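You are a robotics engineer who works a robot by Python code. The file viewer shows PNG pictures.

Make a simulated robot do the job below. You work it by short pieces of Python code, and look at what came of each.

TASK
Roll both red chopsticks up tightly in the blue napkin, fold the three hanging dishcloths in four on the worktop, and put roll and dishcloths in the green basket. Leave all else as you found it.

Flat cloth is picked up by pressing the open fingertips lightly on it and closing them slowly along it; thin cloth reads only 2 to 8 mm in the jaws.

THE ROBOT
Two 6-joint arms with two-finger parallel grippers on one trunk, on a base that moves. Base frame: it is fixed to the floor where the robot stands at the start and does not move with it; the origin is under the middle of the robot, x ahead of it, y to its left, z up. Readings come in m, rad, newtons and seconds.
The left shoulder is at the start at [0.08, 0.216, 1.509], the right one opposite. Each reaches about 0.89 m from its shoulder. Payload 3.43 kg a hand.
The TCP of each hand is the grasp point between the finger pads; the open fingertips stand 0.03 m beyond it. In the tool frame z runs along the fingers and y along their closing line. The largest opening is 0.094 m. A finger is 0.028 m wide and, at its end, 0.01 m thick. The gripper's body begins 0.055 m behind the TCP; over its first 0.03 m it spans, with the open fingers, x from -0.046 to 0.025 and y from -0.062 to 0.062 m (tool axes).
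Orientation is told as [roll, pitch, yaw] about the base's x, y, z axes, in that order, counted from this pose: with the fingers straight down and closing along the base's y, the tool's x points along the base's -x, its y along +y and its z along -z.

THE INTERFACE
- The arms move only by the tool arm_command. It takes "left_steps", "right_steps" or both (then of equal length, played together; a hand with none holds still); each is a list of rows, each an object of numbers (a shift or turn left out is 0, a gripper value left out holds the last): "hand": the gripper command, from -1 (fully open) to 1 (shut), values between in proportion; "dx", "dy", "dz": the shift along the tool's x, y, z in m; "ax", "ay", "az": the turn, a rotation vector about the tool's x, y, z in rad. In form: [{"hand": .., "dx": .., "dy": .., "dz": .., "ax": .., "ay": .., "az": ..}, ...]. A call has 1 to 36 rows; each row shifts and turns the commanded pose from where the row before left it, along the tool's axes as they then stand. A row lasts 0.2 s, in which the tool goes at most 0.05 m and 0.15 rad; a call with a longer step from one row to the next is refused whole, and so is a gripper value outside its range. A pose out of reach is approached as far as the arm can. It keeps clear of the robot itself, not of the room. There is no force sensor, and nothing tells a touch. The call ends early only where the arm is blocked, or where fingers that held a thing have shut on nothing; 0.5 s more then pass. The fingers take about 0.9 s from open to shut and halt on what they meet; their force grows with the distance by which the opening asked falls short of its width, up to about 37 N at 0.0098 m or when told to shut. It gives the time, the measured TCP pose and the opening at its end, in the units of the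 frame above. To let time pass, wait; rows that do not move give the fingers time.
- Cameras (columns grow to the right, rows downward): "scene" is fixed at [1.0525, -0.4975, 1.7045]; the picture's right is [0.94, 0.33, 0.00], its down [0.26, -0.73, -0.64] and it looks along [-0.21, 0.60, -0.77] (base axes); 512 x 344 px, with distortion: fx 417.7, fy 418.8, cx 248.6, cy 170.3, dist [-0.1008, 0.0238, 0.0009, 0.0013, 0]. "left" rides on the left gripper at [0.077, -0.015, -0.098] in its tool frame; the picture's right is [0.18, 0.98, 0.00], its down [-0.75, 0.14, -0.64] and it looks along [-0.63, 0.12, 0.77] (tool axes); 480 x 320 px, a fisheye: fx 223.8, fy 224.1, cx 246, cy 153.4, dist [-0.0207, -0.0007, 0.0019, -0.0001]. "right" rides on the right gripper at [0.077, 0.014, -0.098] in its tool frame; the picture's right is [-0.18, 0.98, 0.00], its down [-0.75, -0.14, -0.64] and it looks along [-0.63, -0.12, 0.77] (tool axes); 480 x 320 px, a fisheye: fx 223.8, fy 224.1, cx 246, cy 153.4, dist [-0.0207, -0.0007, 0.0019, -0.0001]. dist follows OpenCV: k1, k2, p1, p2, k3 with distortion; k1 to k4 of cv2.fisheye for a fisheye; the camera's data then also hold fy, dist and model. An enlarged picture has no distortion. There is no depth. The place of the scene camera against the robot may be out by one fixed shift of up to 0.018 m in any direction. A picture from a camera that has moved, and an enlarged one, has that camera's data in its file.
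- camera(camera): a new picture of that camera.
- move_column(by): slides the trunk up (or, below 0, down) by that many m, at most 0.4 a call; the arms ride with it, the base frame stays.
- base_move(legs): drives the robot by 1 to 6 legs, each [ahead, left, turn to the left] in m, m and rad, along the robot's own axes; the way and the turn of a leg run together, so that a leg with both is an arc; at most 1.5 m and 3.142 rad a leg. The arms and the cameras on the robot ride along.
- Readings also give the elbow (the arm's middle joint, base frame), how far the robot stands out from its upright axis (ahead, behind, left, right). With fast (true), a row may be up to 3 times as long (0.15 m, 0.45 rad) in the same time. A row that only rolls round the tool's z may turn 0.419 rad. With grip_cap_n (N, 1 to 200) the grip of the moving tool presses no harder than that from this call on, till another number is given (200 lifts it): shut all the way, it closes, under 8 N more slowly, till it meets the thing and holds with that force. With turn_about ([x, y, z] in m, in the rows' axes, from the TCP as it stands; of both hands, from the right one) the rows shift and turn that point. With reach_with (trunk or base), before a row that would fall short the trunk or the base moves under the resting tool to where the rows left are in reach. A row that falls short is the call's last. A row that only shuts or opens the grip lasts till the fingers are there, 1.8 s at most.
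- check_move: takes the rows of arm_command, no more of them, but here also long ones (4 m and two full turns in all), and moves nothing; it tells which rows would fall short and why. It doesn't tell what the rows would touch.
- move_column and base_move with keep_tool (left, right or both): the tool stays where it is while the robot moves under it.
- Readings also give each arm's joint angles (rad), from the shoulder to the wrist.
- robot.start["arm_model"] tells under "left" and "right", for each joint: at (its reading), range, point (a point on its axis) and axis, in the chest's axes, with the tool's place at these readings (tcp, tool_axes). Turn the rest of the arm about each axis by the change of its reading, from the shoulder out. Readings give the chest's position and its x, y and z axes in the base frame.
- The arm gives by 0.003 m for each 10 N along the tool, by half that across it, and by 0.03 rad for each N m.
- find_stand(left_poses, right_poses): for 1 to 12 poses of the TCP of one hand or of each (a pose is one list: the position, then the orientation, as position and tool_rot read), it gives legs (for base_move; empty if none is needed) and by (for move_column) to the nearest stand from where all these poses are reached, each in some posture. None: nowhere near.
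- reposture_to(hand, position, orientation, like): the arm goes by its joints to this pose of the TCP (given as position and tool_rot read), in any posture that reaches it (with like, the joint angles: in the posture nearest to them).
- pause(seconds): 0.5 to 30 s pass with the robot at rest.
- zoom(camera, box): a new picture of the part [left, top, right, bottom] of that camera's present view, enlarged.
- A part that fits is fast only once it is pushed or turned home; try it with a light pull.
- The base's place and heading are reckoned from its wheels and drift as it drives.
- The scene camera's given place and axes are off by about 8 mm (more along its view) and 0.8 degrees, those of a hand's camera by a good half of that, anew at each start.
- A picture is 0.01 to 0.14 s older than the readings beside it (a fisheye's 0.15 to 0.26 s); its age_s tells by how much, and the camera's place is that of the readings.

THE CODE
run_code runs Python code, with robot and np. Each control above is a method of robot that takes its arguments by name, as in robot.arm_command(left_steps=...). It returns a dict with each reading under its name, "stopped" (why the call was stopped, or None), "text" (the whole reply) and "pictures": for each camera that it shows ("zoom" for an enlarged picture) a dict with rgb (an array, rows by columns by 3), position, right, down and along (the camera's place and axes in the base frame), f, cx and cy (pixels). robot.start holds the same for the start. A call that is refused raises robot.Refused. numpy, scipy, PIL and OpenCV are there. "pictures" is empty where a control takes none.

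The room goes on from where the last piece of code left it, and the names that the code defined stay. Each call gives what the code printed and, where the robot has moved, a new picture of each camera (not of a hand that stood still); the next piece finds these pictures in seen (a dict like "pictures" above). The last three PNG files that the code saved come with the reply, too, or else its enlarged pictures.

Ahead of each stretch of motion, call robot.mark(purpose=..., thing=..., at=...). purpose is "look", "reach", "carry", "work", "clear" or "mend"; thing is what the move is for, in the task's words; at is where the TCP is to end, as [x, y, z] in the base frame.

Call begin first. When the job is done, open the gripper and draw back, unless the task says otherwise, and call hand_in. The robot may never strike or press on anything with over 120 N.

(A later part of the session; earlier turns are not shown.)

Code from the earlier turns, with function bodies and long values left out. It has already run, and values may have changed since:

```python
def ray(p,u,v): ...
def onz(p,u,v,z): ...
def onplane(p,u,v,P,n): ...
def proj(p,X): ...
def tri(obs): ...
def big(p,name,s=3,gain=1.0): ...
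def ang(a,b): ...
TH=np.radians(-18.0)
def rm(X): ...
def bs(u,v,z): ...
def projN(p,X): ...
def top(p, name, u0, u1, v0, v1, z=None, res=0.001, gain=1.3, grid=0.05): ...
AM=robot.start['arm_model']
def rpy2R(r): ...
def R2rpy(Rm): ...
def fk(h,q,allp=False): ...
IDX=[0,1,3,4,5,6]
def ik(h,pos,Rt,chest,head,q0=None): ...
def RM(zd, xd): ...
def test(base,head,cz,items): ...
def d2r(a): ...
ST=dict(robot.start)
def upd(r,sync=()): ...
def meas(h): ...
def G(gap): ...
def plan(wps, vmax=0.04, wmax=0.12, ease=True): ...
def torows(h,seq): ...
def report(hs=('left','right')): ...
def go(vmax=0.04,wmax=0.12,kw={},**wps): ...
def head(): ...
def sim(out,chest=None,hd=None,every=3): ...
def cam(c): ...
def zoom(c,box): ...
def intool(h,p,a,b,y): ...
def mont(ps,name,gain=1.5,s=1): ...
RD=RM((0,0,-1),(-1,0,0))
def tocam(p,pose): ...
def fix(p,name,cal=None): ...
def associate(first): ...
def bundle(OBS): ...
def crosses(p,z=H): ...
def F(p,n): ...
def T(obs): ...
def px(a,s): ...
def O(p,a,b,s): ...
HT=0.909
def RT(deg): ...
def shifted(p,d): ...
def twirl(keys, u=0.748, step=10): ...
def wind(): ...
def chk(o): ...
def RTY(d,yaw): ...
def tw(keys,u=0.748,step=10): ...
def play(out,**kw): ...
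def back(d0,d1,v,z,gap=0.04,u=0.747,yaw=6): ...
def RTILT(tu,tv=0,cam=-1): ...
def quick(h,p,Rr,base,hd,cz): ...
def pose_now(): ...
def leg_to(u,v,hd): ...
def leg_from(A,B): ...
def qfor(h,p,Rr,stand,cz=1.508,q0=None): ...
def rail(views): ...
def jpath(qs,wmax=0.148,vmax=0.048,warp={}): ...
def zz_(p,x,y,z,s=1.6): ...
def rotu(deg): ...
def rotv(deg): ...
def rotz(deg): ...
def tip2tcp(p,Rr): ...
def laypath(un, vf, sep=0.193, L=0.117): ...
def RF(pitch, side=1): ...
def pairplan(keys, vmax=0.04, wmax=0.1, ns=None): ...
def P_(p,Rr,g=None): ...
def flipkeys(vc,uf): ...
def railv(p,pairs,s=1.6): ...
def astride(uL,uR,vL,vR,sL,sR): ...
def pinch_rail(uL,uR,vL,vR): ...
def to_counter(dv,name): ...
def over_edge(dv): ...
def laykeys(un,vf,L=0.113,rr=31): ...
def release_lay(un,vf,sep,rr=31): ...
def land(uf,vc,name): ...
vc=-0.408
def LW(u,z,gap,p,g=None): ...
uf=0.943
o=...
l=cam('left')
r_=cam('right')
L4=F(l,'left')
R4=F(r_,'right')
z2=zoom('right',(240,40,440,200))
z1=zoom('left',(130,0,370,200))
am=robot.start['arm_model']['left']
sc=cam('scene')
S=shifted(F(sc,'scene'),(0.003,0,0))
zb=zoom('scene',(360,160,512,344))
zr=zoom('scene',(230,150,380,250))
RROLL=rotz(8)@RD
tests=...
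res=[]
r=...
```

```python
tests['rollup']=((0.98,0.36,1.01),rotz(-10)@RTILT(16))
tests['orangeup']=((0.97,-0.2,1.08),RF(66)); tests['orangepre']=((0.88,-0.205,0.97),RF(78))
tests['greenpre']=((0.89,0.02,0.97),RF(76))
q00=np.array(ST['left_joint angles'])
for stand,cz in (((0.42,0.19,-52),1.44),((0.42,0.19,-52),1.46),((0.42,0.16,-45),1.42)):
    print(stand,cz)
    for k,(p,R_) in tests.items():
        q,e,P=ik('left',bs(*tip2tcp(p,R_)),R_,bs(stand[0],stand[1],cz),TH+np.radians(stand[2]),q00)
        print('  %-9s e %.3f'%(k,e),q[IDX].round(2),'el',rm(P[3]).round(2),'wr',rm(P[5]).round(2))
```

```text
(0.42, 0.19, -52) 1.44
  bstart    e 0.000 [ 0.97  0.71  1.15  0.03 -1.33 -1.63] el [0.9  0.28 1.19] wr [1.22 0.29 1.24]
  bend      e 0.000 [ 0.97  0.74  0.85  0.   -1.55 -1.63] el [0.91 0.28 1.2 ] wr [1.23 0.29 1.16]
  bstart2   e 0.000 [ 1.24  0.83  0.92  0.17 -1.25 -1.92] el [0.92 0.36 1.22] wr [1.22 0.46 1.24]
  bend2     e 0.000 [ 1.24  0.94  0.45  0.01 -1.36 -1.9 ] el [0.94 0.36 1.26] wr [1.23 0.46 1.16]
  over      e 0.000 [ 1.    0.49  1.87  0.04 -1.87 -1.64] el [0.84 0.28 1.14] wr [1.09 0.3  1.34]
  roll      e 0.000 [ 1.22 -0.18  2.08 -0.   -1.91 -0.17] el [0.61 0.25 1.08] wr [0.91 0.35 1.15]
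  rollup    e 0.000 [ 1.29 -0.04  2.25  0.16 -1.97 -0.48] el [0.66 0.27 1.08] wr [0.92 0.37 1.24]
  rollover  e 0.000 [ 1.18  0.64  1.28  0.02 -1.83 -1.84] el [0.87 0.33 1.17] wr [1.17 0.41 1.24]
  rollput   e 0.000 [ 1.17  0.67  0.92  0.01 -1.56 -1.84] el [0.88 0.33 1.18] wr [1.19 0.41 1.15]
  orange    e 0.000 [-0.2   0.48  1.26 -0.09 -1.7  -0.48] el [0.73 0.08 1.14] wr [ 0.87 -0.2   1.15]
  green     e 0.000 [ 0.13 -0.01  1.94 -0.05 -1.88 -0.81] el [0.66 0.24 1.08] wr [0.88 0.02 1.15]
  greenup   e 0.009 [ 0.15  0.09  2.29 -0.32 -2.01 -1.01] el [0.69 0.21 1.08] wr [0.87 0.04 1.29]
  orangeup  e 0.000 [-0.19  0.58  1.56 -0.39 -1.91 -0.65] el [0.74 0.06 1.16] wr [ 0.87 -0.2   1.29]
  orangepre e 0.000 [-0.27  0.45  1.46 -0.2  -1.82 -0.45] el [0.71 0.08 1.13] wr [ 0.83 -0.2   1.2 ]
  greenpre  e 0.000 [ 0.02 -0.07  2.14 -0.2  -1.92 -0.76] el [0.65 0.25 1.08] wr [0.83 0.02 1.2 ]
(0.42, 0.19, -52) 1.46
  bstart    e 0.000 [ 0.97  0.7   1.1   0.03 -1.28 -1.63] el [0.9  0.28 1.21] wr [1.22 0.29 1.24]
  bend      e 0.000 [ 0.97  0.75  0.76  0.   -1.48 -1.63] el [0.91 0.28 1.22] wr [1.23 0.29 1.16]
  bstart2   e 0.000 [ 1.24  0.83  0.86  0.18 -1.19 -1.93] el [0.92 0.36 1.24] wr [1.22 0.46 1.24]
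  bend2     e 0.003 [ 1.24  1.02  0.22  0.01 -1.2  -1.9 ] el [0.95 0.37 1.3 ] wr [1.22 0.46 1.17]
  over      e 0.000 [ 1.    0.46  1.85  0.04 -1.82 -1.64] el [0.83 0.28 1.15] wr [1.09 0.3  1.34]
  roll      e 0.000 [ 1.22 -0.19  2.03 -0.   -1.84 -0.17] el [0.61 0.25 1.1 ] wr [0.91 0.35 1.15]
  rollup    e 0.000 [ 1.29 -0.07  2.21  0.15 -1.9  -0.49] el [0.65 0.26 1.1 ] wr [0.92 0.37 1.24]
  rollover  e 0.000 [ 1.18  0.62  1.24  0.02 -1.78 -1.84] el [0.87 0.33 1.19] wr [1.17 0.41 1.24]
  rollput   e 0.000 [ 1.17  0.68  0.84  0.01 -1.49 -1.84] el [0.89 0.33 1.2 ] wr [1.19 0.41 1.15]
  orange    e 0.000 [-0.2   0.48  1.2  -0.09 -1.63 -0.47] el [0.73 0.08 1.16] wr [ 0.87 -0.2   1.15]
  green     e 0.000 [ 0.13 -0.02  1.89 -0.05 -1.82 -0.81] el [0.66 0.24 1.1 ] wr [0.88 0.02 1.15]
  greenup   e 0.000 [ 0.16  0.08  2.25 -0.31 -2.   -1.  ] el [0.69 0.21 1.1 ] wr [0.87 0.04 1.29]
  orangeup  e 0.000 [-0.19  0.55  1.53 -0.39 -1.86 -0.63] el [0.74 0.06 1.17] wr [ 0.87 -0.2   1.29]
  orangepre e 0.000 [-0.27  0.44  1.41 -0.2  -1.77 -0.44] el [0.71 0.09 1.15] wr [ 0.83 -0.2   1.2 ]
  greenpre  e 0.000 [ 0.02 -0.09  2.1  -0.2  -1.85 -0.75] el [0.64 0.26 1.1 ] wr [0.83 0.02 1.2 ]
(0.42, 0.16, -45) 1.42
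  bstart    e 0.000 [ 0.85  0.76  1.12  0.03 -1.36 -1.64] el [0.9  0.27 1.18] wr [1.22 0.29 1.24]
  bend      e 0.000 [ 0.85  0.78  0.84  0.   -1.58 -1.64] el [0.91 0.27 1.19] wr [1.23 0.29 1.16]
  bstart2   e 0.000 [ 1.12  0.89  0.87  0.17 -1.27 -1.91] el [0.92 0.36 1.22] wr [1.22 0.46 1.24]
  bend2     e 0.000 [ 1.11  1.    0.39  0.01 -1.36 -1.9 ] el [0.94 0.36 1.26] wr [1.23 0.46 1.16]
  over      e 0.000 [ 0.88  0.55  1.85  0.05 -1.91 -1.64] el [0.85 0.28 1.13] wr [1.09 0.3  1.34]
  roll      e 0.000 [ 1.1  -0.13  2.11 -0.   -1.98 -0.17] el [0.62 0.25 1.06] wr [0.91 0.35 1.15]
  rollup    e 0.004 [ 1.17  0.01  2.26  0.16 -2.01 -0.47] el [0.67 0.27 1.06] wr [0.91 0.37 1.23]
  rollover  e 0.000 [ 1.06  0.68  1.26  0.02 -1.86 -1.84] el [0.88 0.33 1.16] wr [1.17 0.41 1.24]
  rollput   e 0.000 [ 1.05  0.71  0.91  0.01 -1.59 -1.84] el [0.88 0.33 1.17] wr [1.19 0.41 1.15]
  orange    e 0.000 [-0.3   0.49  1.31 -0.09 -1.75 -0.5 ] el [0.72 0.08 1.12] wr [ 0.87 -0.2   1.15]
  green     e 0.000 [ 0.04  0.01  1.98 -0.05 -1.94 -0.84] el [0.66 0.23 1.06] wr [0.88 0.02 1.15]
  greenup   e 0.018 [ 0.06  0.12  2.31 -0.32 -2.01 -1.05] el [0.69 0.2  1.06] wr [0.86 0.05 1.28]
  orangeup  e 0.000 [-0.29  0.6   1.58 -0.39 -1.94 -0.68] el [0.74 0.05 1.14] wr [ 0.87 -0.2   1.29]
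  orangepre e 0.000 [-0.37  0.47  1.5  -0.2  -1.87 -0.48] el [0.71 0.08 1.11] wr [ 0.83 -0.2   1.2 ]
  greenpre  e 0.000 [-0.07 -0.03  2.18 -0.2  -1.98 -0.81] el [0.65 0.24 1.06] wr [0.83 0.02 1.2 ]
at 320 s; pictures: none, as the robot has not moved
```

```python
print(robot.start.get('stands out'), [l for l in robot.start['text'].split('\n') if 'stands out' in l])
def IN(u,v,z,gap,p,g=None,yaw=0):
    a=np.radians(p); Rr=rotz(yaw)@RF(p); d=rm(Rr[:,1]); d=d*np.sign(d[0])
    return P_(tuple(np.array([u,v,z])-gap/2*d),Rr,G(gap) if g is None else g)
vb=-0.402
robot.mark(purpose='reach',thing='brown dishcloth',at=list(bs(0.871,vb,0.946)))
o=plan(dict(left=[IN(0.893,vb,0.957,0.040,78)],right=[((0.83,-0.62,1.05),rotz(75)@RTILT(20),G(0.07))],n=[4])); print(chk(o)); play(o)
l=cam('left'); r_=cam('right'); L5=F(l,'left'); R5=F(r_,'right')
z1=zoom('left',(130,0,370,200)); z2=zoom('right',(160,20,360,190))
mont([z1,z2],'a.png',1.2,1.5)
mont([top(R5,None,0.80,1.04,-0.52,-0.28,HT+0.012,gain=1.1),top(L5,None,0.80,1.04,-0.52,-0.28,HT+0.012,gain=1.1)],'b.png',1,2.5)
```

```text
[0.56, 0.33, 0.37, 0.3] ['stands out: [0.56, 0.33, 0.37, 0.3]']
every row is in reach
left [ 0.8669 -0.4011  0.9832] dev [-0.3  0.9  1. ] ang 0.005 gap 0.0403 q [-0.39  0.14  1.64 -0.02 -1.57 -1.46]
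right [ 0.8286 -0.6198  1.0503] dev [-1.4  0.2  0.3] ang 0.004 gap 0.0703 q [-0.02 -0.15  2.15  0.3  -1.8  -0.92]
t 321.8 chest [ 0.402  -0.5829  1.5082]
at 322 s; pictures: scene, right, left, a.png, b.png
```

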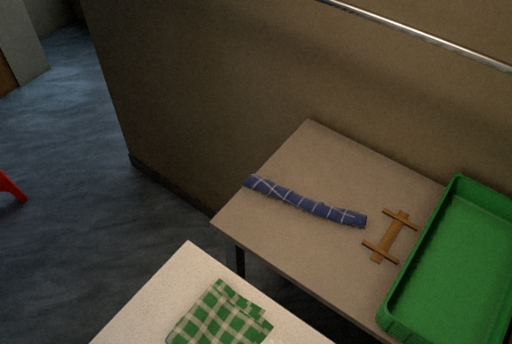

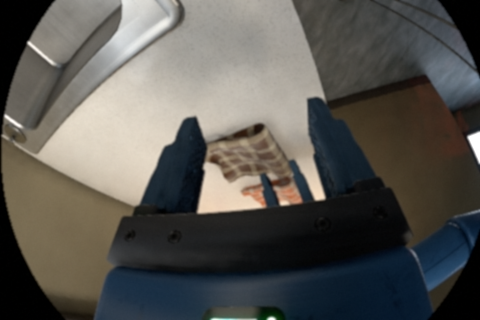

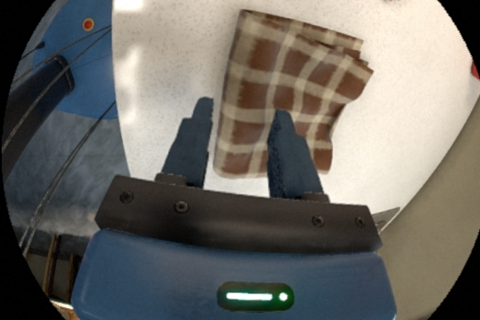

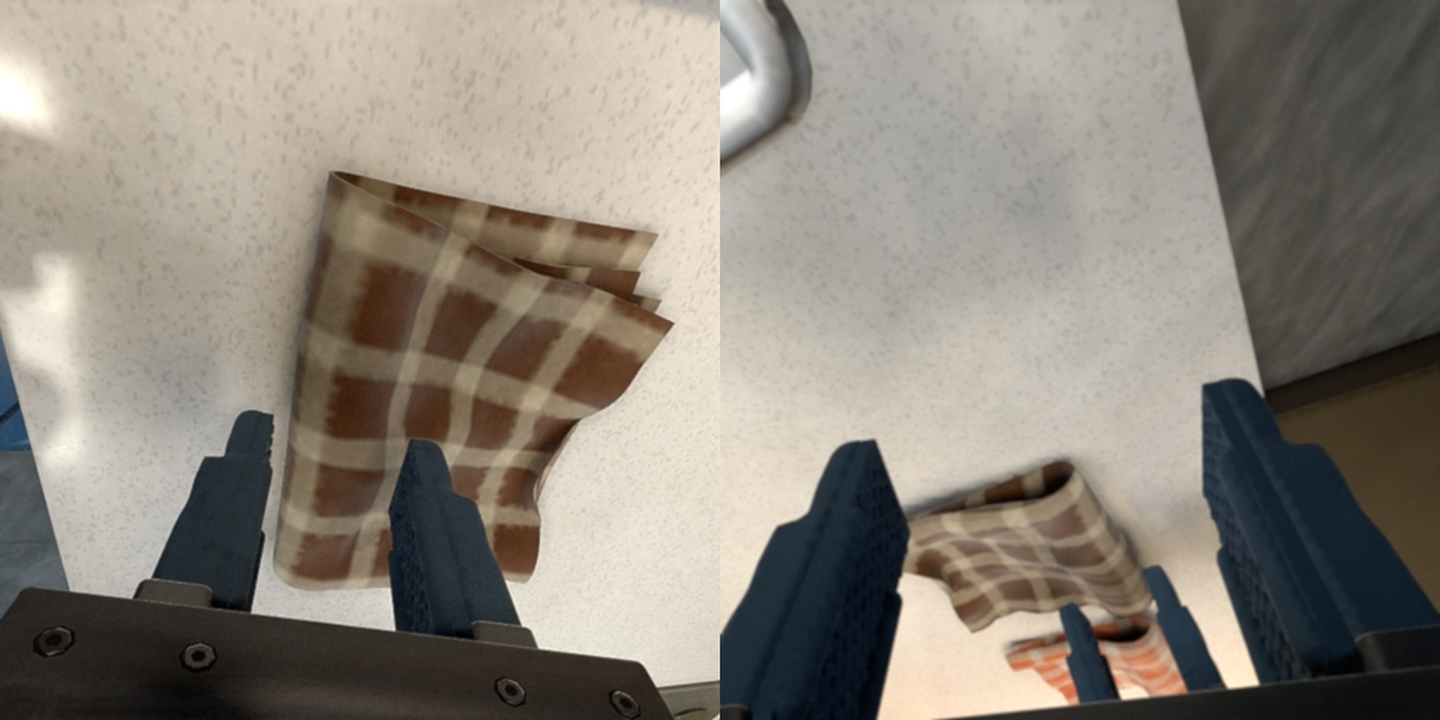

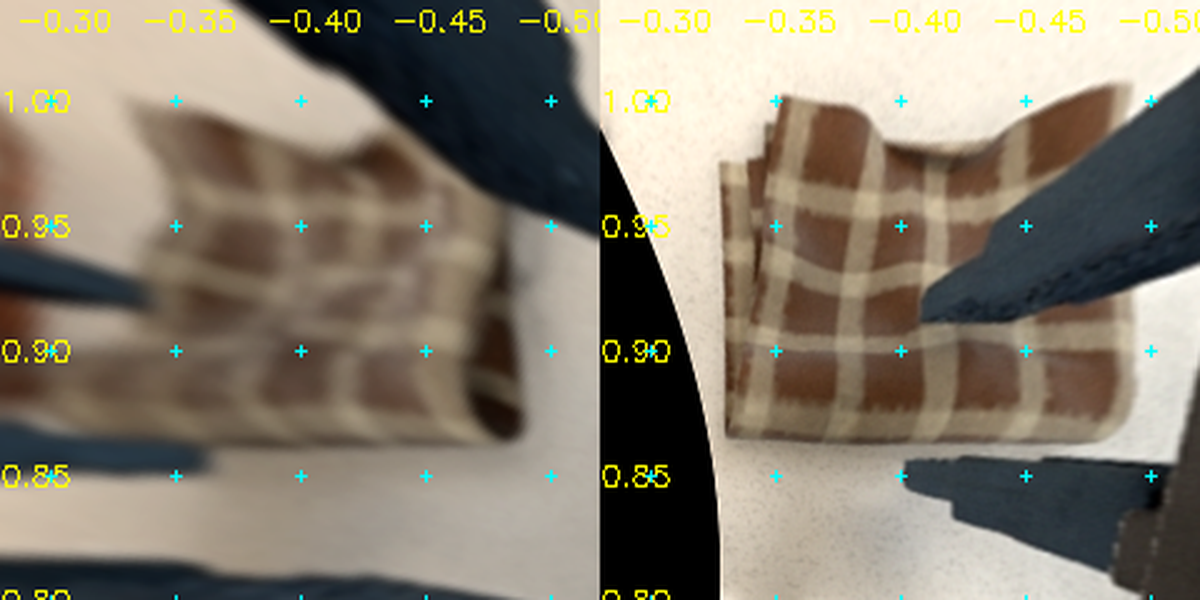

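```python
o=plan(dict(left=[IN(0.895,vb,0.934,0.040,78),IN(0.895,vb,0.9205,0.040,78)],n=[2,2])); print(chk(o)); play(o)
l=cam('left'); r_=cam('right')
z1=zoom('left',(170,10,350,190)); z2=zoom('right',(200,110,320,210))
mont([z1,z2],'a.png',1.2,1.5)
```

```text
every row is in reach
left [ 0.8691 -0.4017  0.9464] dev [-0.1  0.3  0.7] ang 0.005 gap 0.0403 q [-0.39  0.14  1.52 -0.02 -1.46 -1.46]
t 322.9 chest [ 0.4023 -0.583   1.5082]
at 323 s; pictures: scene, left, a.png
```

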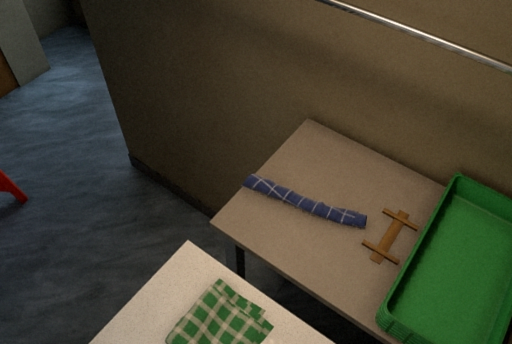

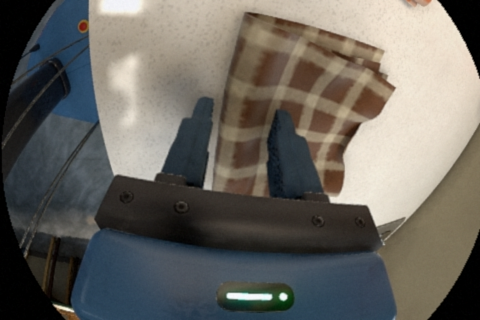

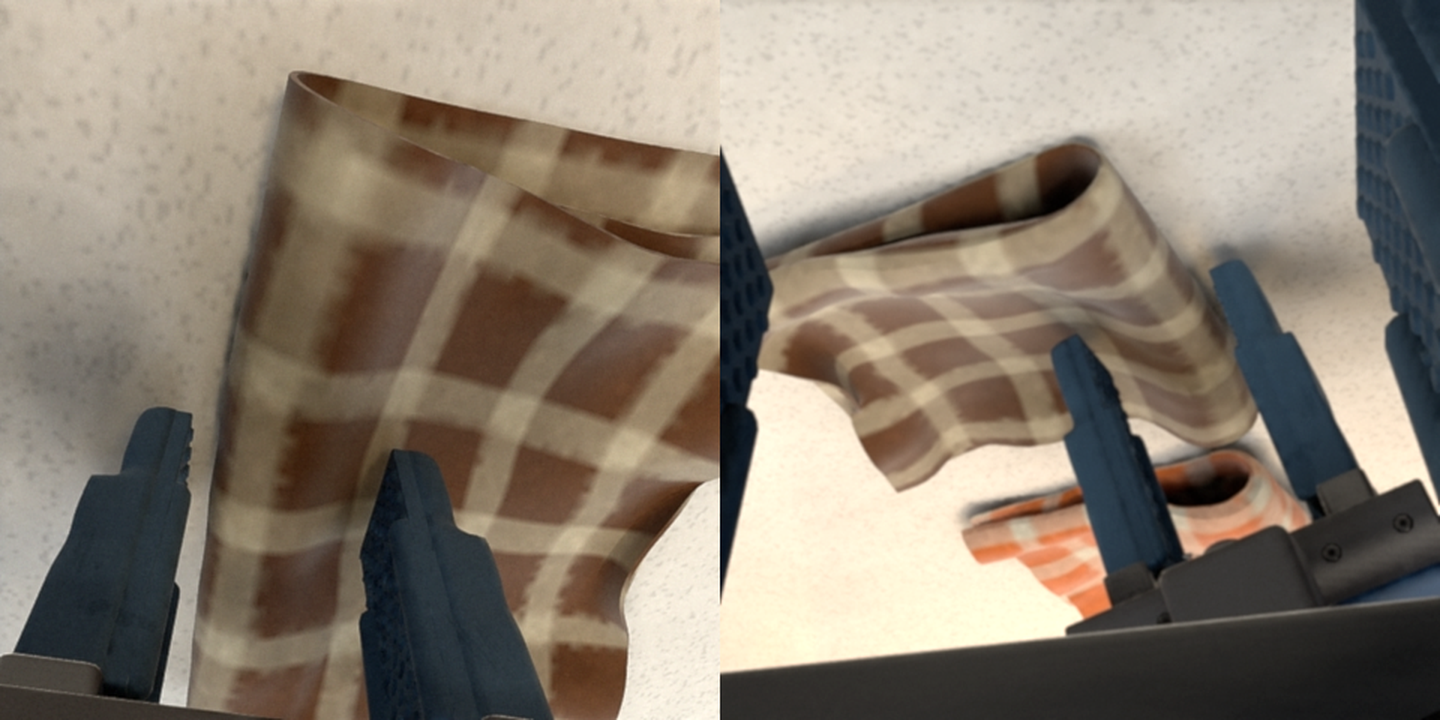

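```python
def creasepinch(u,v,drag=0.0,yaw=0,z=0.9185):
    gs=[0.040,0.036,0.031,0.026,0.021,0.017,0.015]; cs=[G(0.035),G(0.030),G(0.025),G(0.020),G(0.015),1.0,1.0]; ps=[82,82.5,83,83.5,84,84.5,85]
    return plan(dict(left=[IN(u-drag*(0.040-g)/0.025,v,z,g,p,c,yaw) for g,c,p in zip(gs,cs,ps)],n=[1]*7))
o=creasepinch(0.895,vb,0.002); print(chk(o)); play(o,grip_cap_n=25)
l=cam('left'); r_=cam('right')
z1=zoom('left',(170,10,350,190)); z2=zoom('right',(200,110,320,210))
mont([z1,z2],'a.png',1.2,1.5)
```

```text
every row is in reach
left [ 0.8848 -0.4021  0.952 ] dev [ 1.8 -0.1  4.3] ang 0.013 gap 0.0034 q [-0.38  0.25  1.4  -0.   -1.55 -1.47]
t 324.8 chest [ 0.4018 -0.5835  1.5084]
at 325 s; pictures: scene, left, a.png
```

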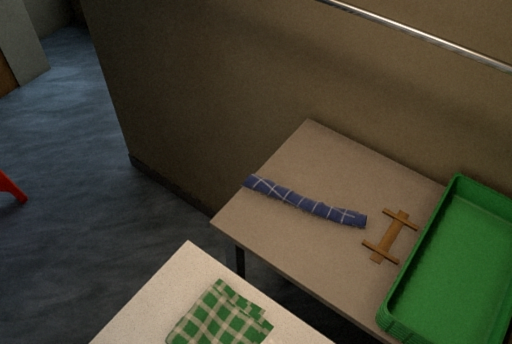

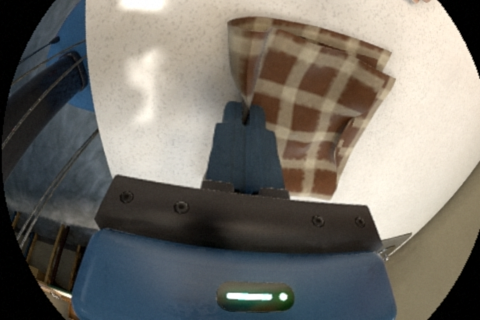

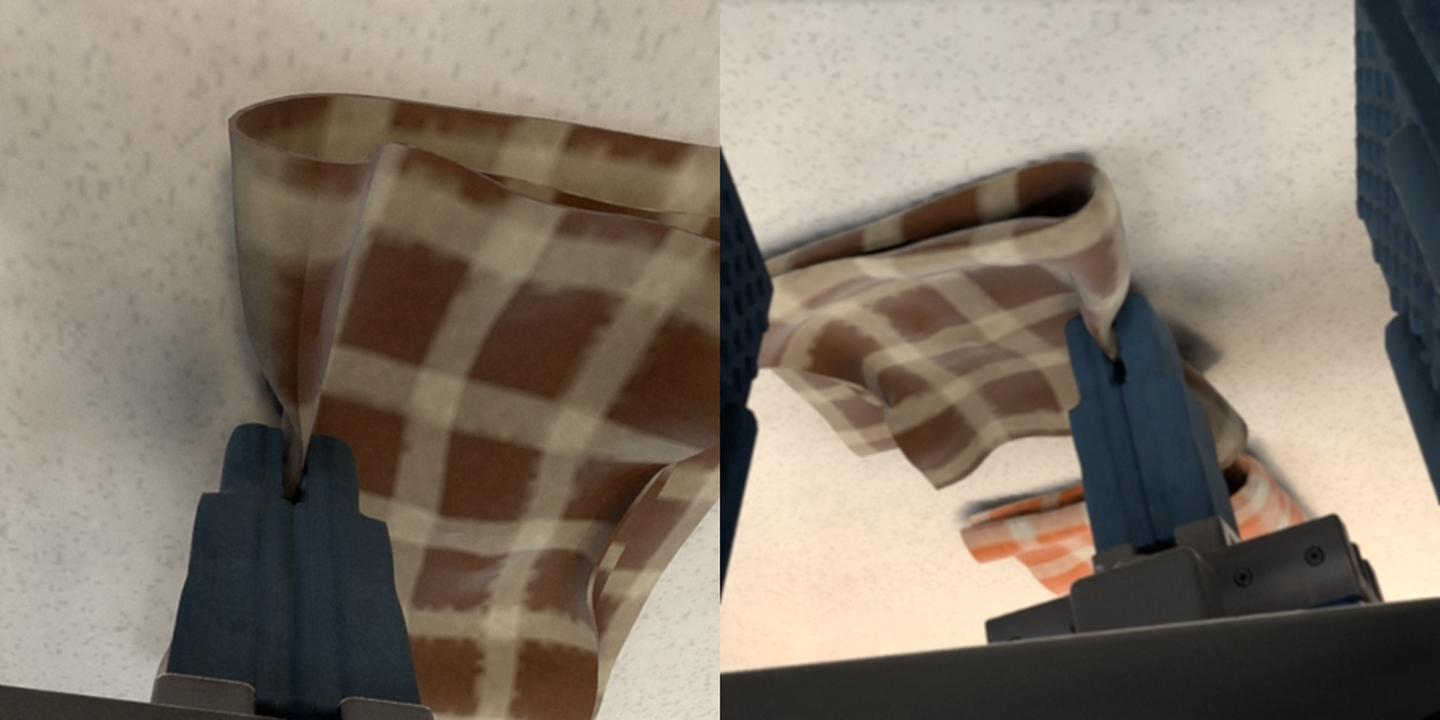

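```python
def dragkeys(u0,v,ue=0.743):
    return [P_((u0-0.012,v,0.927),RF(81)),P_((u0-0.05,v,0.928),RF(64)),P_((ue+0.045,v,0.927),RF(43)),P_((ue,v,0.921),RF(23))]
robot.mark(purpose='work',thing='brown dishcloth',at=list(bs(0.715,vb,0.933)))
o=plan(dict(left=dragkeys(0.886,vb),n=[1,3,3,3])); print(chk(o)); play(o)
l=cam('left'); r_=cam('right'); R6=F(r_,'right')
z1=zoom('left',(150,0,350,200)); z2=zoom('right',(210,90,370,230))
mont([z1,z2],'a.png',1.2,1.5)
mont([top(R6,None,0.68,0.96,-0.54,-0.26,HT+0.012,gain=1.1)],'b.png',1,2.5)
```

```text
every row is in reach
left [ 0.7151 -0.4012  0.9335] dev [-0.3  0.8  0.8] ang 0.005 gap 0.0032 q [-0.69 -0.55  1.69 -1.56 -0.38  0.16]
t 327.8 chest [ 0.4022 -0.5827  1.5082]
at 328 s; pictures: scene, left, a.png, b.png
```

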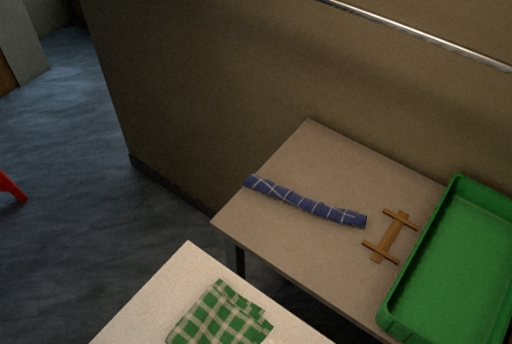

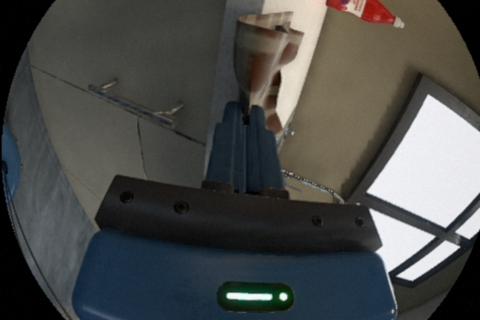

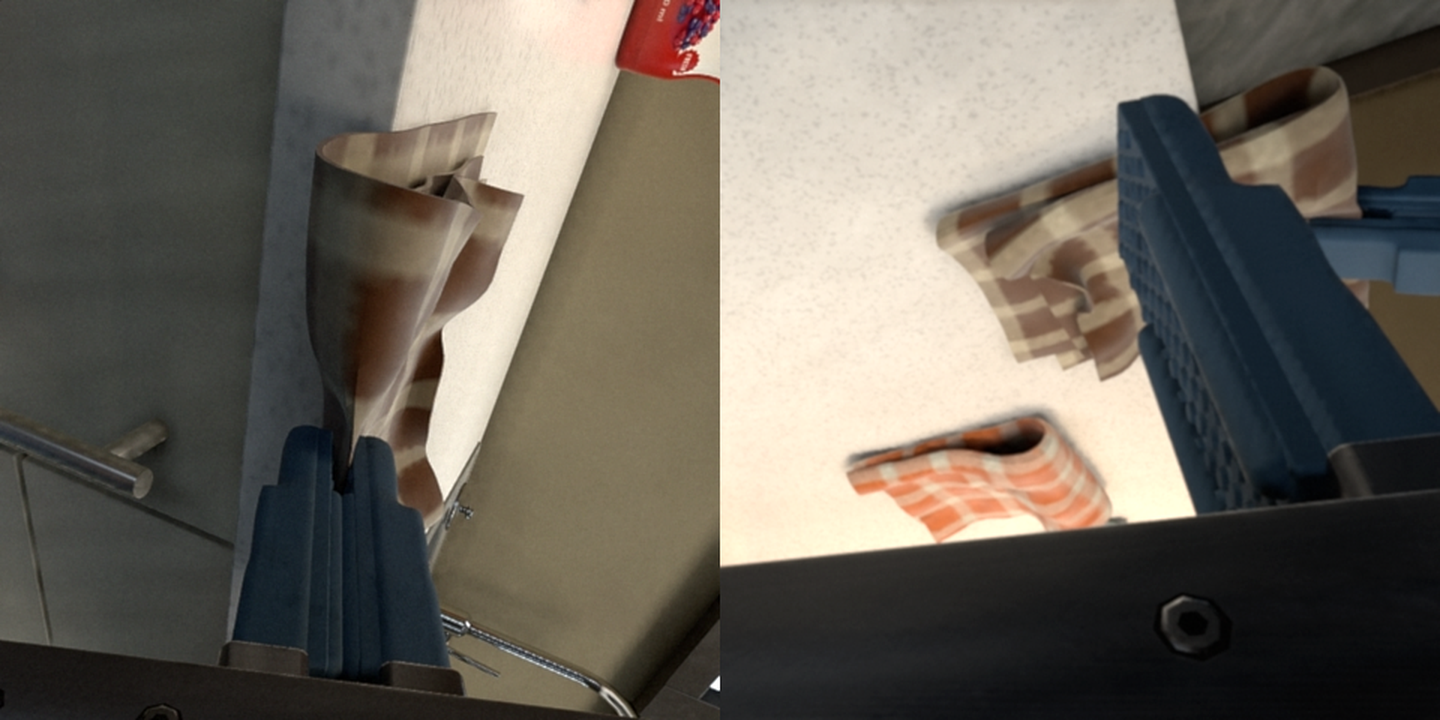

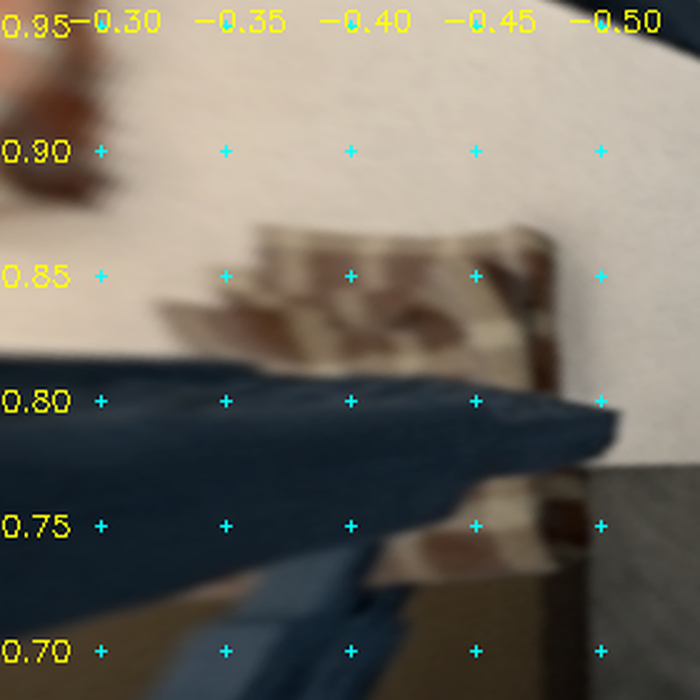

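```python
robot.mark(purpose='reach',thing='brown dishcloth',at=list(bs(0.738,vb,0.925)))
def regrip(v,ue=0.743):
    return plan(dict(left=[P_((ue,v,0.920),RF(22),G(0.03)),P_((ue,v,0.918),RF(21),G(0.055)),P_((ue+0.002,v,0.916),RF(20),G(0.066)),P_((ue+0.010,v,0.914),RF(19)),P_((0.767,v,0.913),RF(18))],n=[1,1,1,1,2]))
o=regrip(vb); print(chk(o)); play(o)
z1=zoom('left',(150,0,350,200)); z2=zoom('right',(210,90,370,230))
mont([z1,z2],'a.png',1.2,1.5)
```

```text
every row is in reach
left [ 0.739  -0.4015  0.9229] dev [0.6 0.5 0.6] ang 0.006 gap 0.0659 q [-0.65 -0.47  1.55 -1.96 -0.39  0.55]
t 329.7 chest [ 0.4024 -0.583   1.5082]
at 330 s; pictures: scene, left, a.png
```

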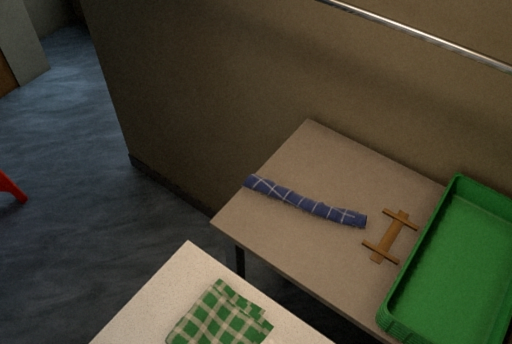

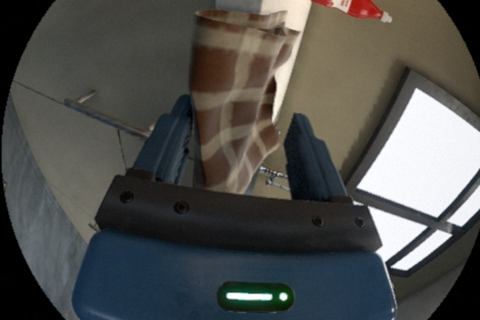

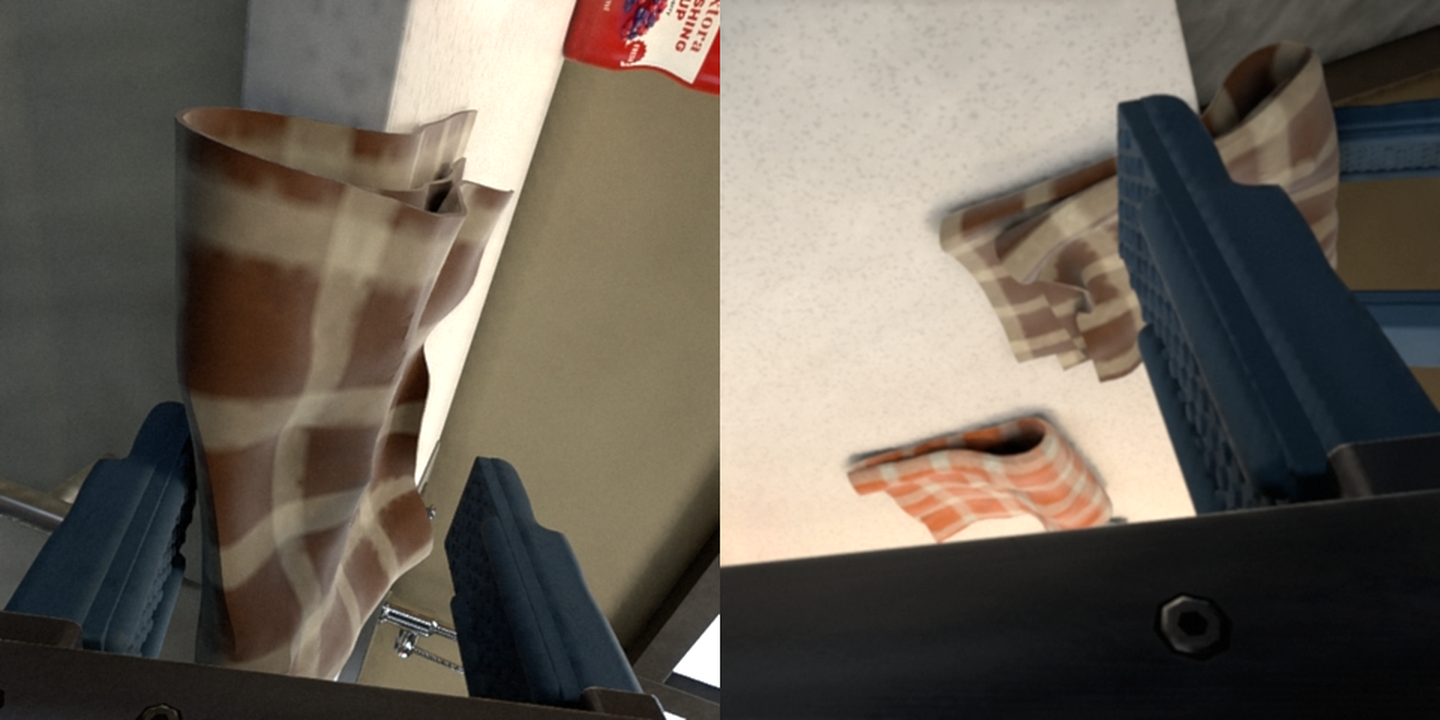

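```python
vc=vb
K=[LW(0.752,0.890,0.060,15),LW(0.750,0.900,0.050,13),LW(0.757,0.906,0.040,13),LW(0.764,0.908,0.028,15),P_((0.7675,vc,0.9155),RF(18),1.0),(None,None,None)]
o=plan(dict(left=K,n=[1,1,1,2,3,1])); print(chk(o)); play(o,grip_cap_n=30)
z1=zoom('left',(150,0,350,200)); z2=zoom('right',(210,90,370,230))
mont([z1,z2],'a.png',1.2,1.5)
```

```text
every row is in reach
left [ 0.7391 -0.4016  0.9252] dev [0.1 0.4 0.4] ang 0.006 gap 0.0065 q [-0.64 -0.47  1.56 -1.98 -0.38  0.55]
t 331.7 chest [ 0.4023 -0.583   1.5082]
at 332 s; pictures: scene, left, a.png
```

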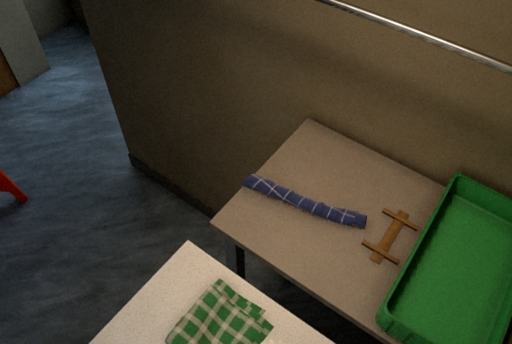

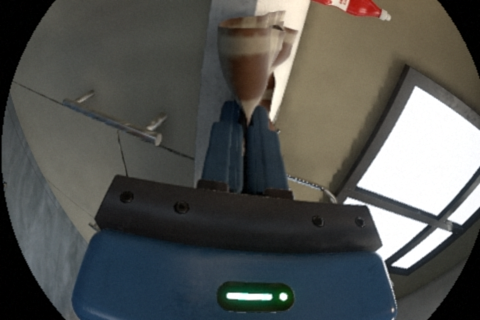

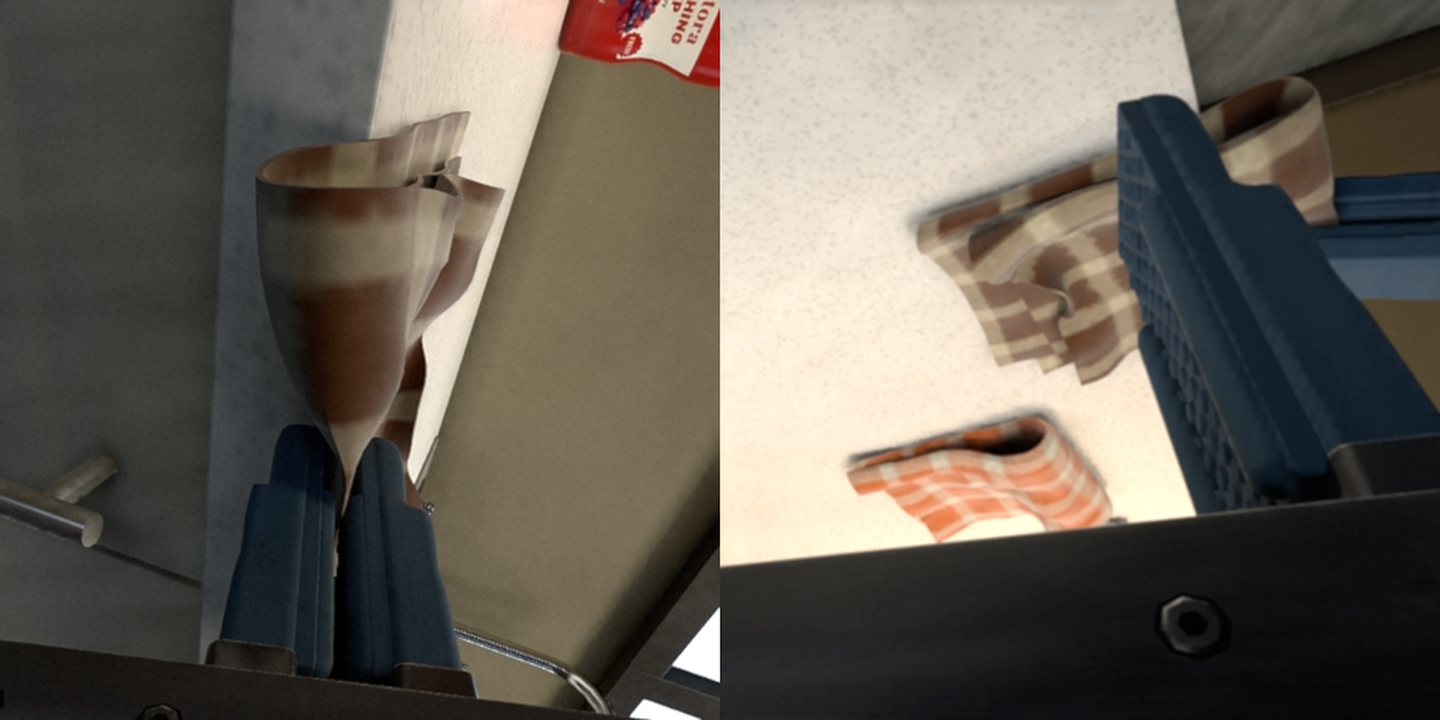

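```python
def liftkeys(v): return [P_((0.772,v,0.945),RF(28)),P_((0.792,v,0.985),RF(42)),P_((0.82,v,1.02),RF(53)),P_((0.835,v,1.075),RF(60))]
robot.mark(purpose='carry',thing='brown dishcloth',at=list(bs(1.245,0.295,0.96)))
o=plan(dict(left=liftkeys(vb),n=[2,2,2,2])); print(chk(o)); play(o)
l=cam('left'); r_=cam('right')
z1=zoom('left',(150,0,350,200)); z2=zoom('right',(190,110,370,290))
mont([z1,z2],'a.png',1.2,1.5)
```

```text
every row is in reach
left [ 0.8201 -0.4013  1.1017] dev [0.1 0.7 0.7] ang 0.002 gap 0.0065 q [-0.43 -0.08  2.2  -0.08 -1.6  -1.44]
t 334.1 chest [ 0.4034 -0.5833  1.5082]
at 335 s; pictures: scene, left, a.png
```

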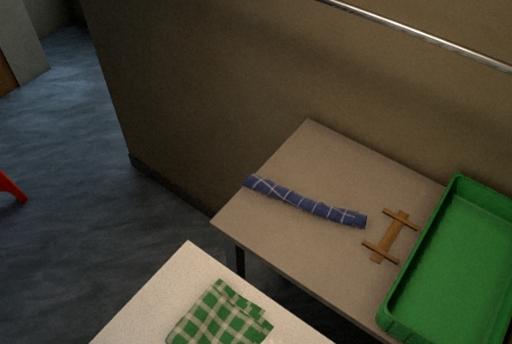

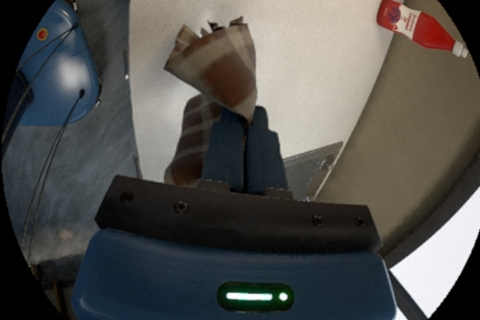

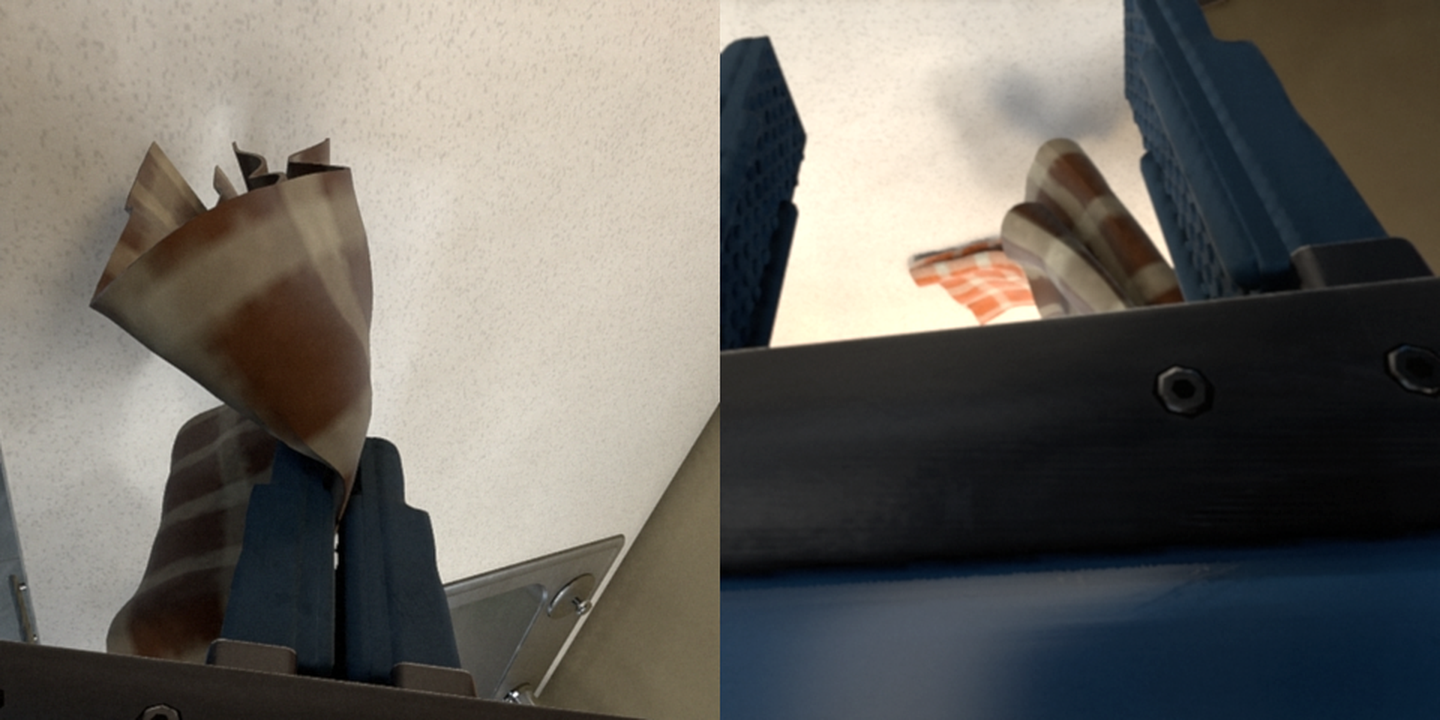

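```python
print(ST['stands out'])
tests.update({'or_edge':((0.767,-0.205,0.915),RF(18)),'or_drag':((0.743,-0.205,0.921),RF(23)),'gr_edge':((0.767,-0.02,0.915),rotz(8)@RF(18)),'gr_drag':((0.743,-0.02,0.921),rotz(8)@RF(23)),'gr_lift':((0.85,0.0,1.04),RF(53)),'gr_up':((1.0,0.12,1.11),RF(55))})
q00=np.array(ST['left_joint angles'])
for stand,cz in (((0.42,0.18,-62),1.445),((0.30,0.14,-58),1.445)):
    print(stand,cz)
    for k,(p,R_) in tests.items():
        best=None
        for q0 in (q00,np.array([-0.6,0,0,1.5,-1.5,-1.2,0.0]),np.array([-0.6,0,0,1.5,1.5,1.2,0.0])):
            q,e,P=ik('left',bs(*tip2tcp(p,R_)),R_,bs(stand[0],stand[1],cz),TH+np.radians(stand[2]),q0)
            if best is None or e<best[1]-1e-3: best=(q,e,P)
        q,e,P=best
        print('  %-9s e %.3f'%(k,e),q[IDX].round(2),'el',rm(P[3]).round(2),'wr',rm(P[5]).round(2))
```

```text
[0.48, 0.4, 0.36, 0.34]
(0.42, 0.18, -62) 1.445
  bstart    e 0.000 [ 1.23  0.7   1.16  0.08 -1.33 -1.72] el [0.91 0.25 1.19] wr [1.22 0.29 1.24]
  bend      e 0.000 [ 1.23  0.72  0.86  0.   -1.55 -1.72] el [0.91 0.25 1.2 ] wr [1.23 0.29 1.16]
  bstart2   e 0.000 [ 1.49  0.88  0.82  0.22 -1.21 -2.01] el [0.92 0.33 1.24] wr [1.22 0.46 1.24]
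  bend2     e 0.004 [ 1.49  1.05  0.22  0.01 -1.22 -1.98] el [0.95 0.34 1.3 ] wr [1.22 0.46 1.17]
  over      e 0.000 [ 1.28  0.48  1.87  0.1  -1.87 -1.72] el [0.84 0.25 1.14] wr [1.09 0.3  1.34]
  roll      e 0.000 [ 1.56 -0.15  2.04 -0.   -1.89 -0.34] el [0.63 0.2  1.08] wr [0.91 0.35 1.15]
  rollup    e 0.000 [ 1.62 -0.01  2.2   0.2  -1.97 -0.62] el [0.68 0.23 1.08] wr [0.92 0.37 1.24]
  rollover  e 0.000 [ 1.44  0.65  1.23  0.03 -1.81 -1.92] el [0.88 0.3  1.18] wr [1.17 0.41 1.24]
  rollput   e 0.000 [ 1.43  0.7   0.85  0.01 -1.52 -1.92] el [0.89 0.3  1.19] wr [1.19 0.41 1.15]
  orange    e 0.000 [ 0.    0.34  1.47 -0.09 -1.76 -0.51] el [0.72 0.07 1.12] wr [ 0.87 -0.2   1.15]
  green     e 0.000 [ 0.4  -0.12  2.04 -0.05 -1.86 -0.9 ] el [0.64 0.22 1.08] wr [0.88 0.02 1.15]
  greenup   e 0.006 [ 0.44 -0.    2.39 -0.28 -2.01 -1.09] el [0.68 0.19 1.08] wr [0.87 0.04 1.29]
  orangeup  e 0.000 [ 0.02  0.45  1.75 -0.4  -1.97 -0.7 ] el [0.74 0.04 1.14] wr [ 0.87 -0.2   1.29]
  orangepre e 0.000 [-0.07  0.31  1.65 -0.2  -1.87 -0.48] el [0.71 0.08 1.11] wr [ 0.83 -0.2   1.2 ]
  greenpre  e 0.000 [ 0.28 -0.19  2.25 -0.18 -1.88 -0.84] el [0.63 0.23 1.08] wr [0.83 0.02 1.2 ]
  or_edge   e 0.000 [-0.73  0.27  1.04 -1.2  -1.71  0.33] el [0.62 0.08 1.11] wr [ 0.54 -0.21  0.99]
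  or_drag   e 0.000 [-0.77  0.25  1.15 -1.12 -1.76  0.27] el [0.61 0.09 1.1 ] wr [ 0.53 -0.21  1.01]
  gr_edge   e 0.000 [-0.86 -0.17  1.56 -1.13 -1.98  0.36] el [0.66 0.23 1.08] wr [ 0.55 -0.05  0.99]
  gr_drag   e 0.007 [-0.91 -0.18  1.65 -1.06 -2.01  0.34] el [0.66 0.24 1.08] wr [ 0.53 -0.05  1.01]
  gr_lift   e 0.000 [-0.21 -0.29  2.43 -0.65 -1.87 -0.56] el [0.63 0.28 1.09] wr [0.71 0.   1.23]
  gr_up     e 0.000 [ 0.69 -0.09  2.54 -0.23 -1.87 -1.31] el [0.65 0.21 1.08] wr [0.87 0.12 1.3 ]
(0.3, 0.14, -58) 1.445
  bstart    e 0.038 [ 1.17  1.17  0.22  0.1  -0.77 -1.77] el [0.87 0.24 1.34] wr [1.17 0.29 1.24]
  bend      e 0.059 [ 1.17  1.07  0.22  0.01 -1.06 -1.73] el [0.86 0.24 1.3 ] wr [1.15 0.28 1.18]
  bstart2   e 0.073 [ 1.38  1.17  0.22  0.22 -0.72 -2.03] el [0.85 0.31 1.34] wr [1.13 0.42 1.24]
  bend2     e 0.090 [ 1.38  1.07  0.22  0.01 -0.98 -1.95] el [0.84 0.31 1.31] wr [1.11 0.42 1.18]
  over      e 0.000 [ 1.21  0.78  1.3   0.09 -1.6  -1.74] el [0.8  0.24 1.21] wr [1.09 0.3  1.34]
  roll      e 0.000 [ 1.41  0.18  1.67 -0.   -1.85 -0.26] el [0.62 0.23 1.1 ] wr [0.91 0.35 1.15]
  rollup    e 0.000 [ 1.45  0.29  1.81  0.17 -1.86 -0.55] el [0.65 0.25 1.11] wr [0.92 0.37 1.24]
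  rollover  e 0.023 [ 1.34  1.18  0.22  0.03 -1.23 -1.91] el [0.85 0.3  1.34] wr [1.14 0.4  1.25]
  rollput   e 0.059 [ 1.34  1.05  0.22  0.01 -1.04 -1.9 ] el [0.84 0.29 1.3 ] wr [1.12 0.38 1.16]
  orange    e 0.000 [ 0.16  0.49  1.23 -0.08 -1.65 -0.73] el [0.66 0.03 1.14] wr [ 0.87 -0.2   1.15]
  green     e 0.000 [ 0.58  0.13  1.76 -0.03 -1.83 -1.14] el [0.6  0.15 1.09] wr [0.88 0.02 1.15]
  greenup   e 0.000 [ 0.61  0.24  2.09 -0.17 -1.94 -1.27] el [0.64 0.14 1.1 ] wr [0.87 0.04 1.29]
  orangeup  e 0.000 [ 0.18  0.58  1.53 -0.32 -1.81 -0.86] el [0.68 0.02 1.16] wr [ 0.87 -0.2   1.29]
  orangepre e 0.000 [ 0.1   0.43  1.47 -0.17 -1.77 -0.71] el [0.64 0.04 1.13] wr [ 0.83 -0.2   1.2 ]
  greenpre  e 0.000 [ 0.52  0.04  2.01 -0.12 -1.83 -1.12] el [0.57 0.16 1.08] wr [0.83 0.02 1.2 ]
  or_edge   e 0.000 [-0.51  0.15  1.21 -1.27 -1.46  0.19] el [0.53 0.1  1.09] wr [ 0.54 -0.21  0.99]
  or_drag   e 0.000 [-0.55  0.12  1.32 -1.17 -1.52  0.12] el [0.53 0.11 1.09] wr [ 0.53 -0.21  1.01]
  gr_edge   e 0.000 [-0.47 -0.28  1.65 -1.25 -1.56  0.21] el [0.52 0.25 1.09] wr [ 0.55 -0.05  0.99]
  gr_drag   e 0.000 [-0.54 -0.31  1.75 -1.16 -1.64  0.16] el [0.52 0.26 1.09] wr [ 0.53 -0.05  1.01]
  gr_lift   e 0.000 [ 0.22 -0.16  2.33 -0.45 -1.66 -0.93] el [0.51 0.2  1.08] wr [0.71 0.   1.23]
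  gr_up     e 0.000 [ 0.82  0.18  2.21 -0.11 -1.79 -1.44] el [0.63 0.17 1.1 ] wr [0.87 0.12 1.3 ]
at 335 s; pictures: none, as the robot has not moved
```

```python
o=plan(dict(left=[P_((0.85,vb+0.05,1.11),rotz(12)@RF(56))],right=[((0.785,-0.85,1.10),rotz(50)@RTILT(24),G(0.07))]))
print(chk(o)); sim(o,every=20); play(o)
leg=leg_to(0.42,0.185,-57); print(leg)
r=upd(robot.base_move(legs=[leg]),('left','right')); print(r['stopped'], pose_now(), r['stands out']); report()
```

```text
right hand would fall short: row 5, 6 (row 5: the arm would meet the robot's body; short by 0.03 m and 0.052 rad; no clear posture reaches the last pose from here; it does with the base -0.1 m ahead and 0.0 to the left; with reach_with the robot looks for a place from which the rows are in reach)
left 5 [ 0.834 -0.355  1.135] err 0.000 [-0.36 -0.04  2.25 -0.16 -1.64 -1.34] el [ 0.45 -0.36  1.14] wr [ 0.72 -0.38  1.3 ]
right 5 [ 0.785 -0.85   1.1  ] err 0.009 [ 0.91 -0.26  2.38  0.47 -2.01 -1.28] el [ 0.49 -0.74  1.15] wr [ 0.73 -0.91  1.28]
STOP None time: 337.8
left_position: [0.6785, -0.6014, 1.1298]
left_tool_rot: [0.583, 0.0, -1.714]
left_finger_gap: 0.0065
left_joint angles: [-0.365, -0.045, 0.0, 2.243, -0.145, -1.63, -1.358]
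left_elbow: [0.31, -0.475, 1.145]
right_position: [0.5167, -0.9904, 1.0853]
right_tool_rot: [-0.007, -0.401, 0.695]
right_finger_gap: 0.0703
right_joint angles: [0.627, -0.279, 0.0, 2.365, 0.424, -1.958, -1.175]
right_elbow: [0.223, -0.858, 1.15]
right hand out of reach, approached as far as the arm can: row 5 (row 5: the arm would meet the robot's body; short by 0.03 m and 0.052 rad)
left joints allow a turn abo
left [ 0.8311 -0.3623  1.1298] dev [-2.5 -6.8 -5.1] ang 0.040 gap 0.0065 q [-0.36 -0.04  2.24 -0.14 -1.63 -1.36]
right [ 0.7975 -0.7823  1.0853] dev [ 12.5  67.7 -14.7] ang 0.135 gap 0.0703 q [ 0.63 -0.28  2.37  0.42 -1.96 -1.18]
t 337.8 chest [ 0.4026 -0.583   1.5082]
Traceback (most recent call last):
  File "code132", line 2, in <module>
    print(chk(o)); sim(o,every=20); play(o)
                                    ~~~~^^^
  File "code47", line 8, in play
    r=_play(out,**kw)
  File "code10", line 53, in play
    raise RuntimeError('stopped')
RuntimeError: stopped
at 338 s; pictures: scene, right, left
```

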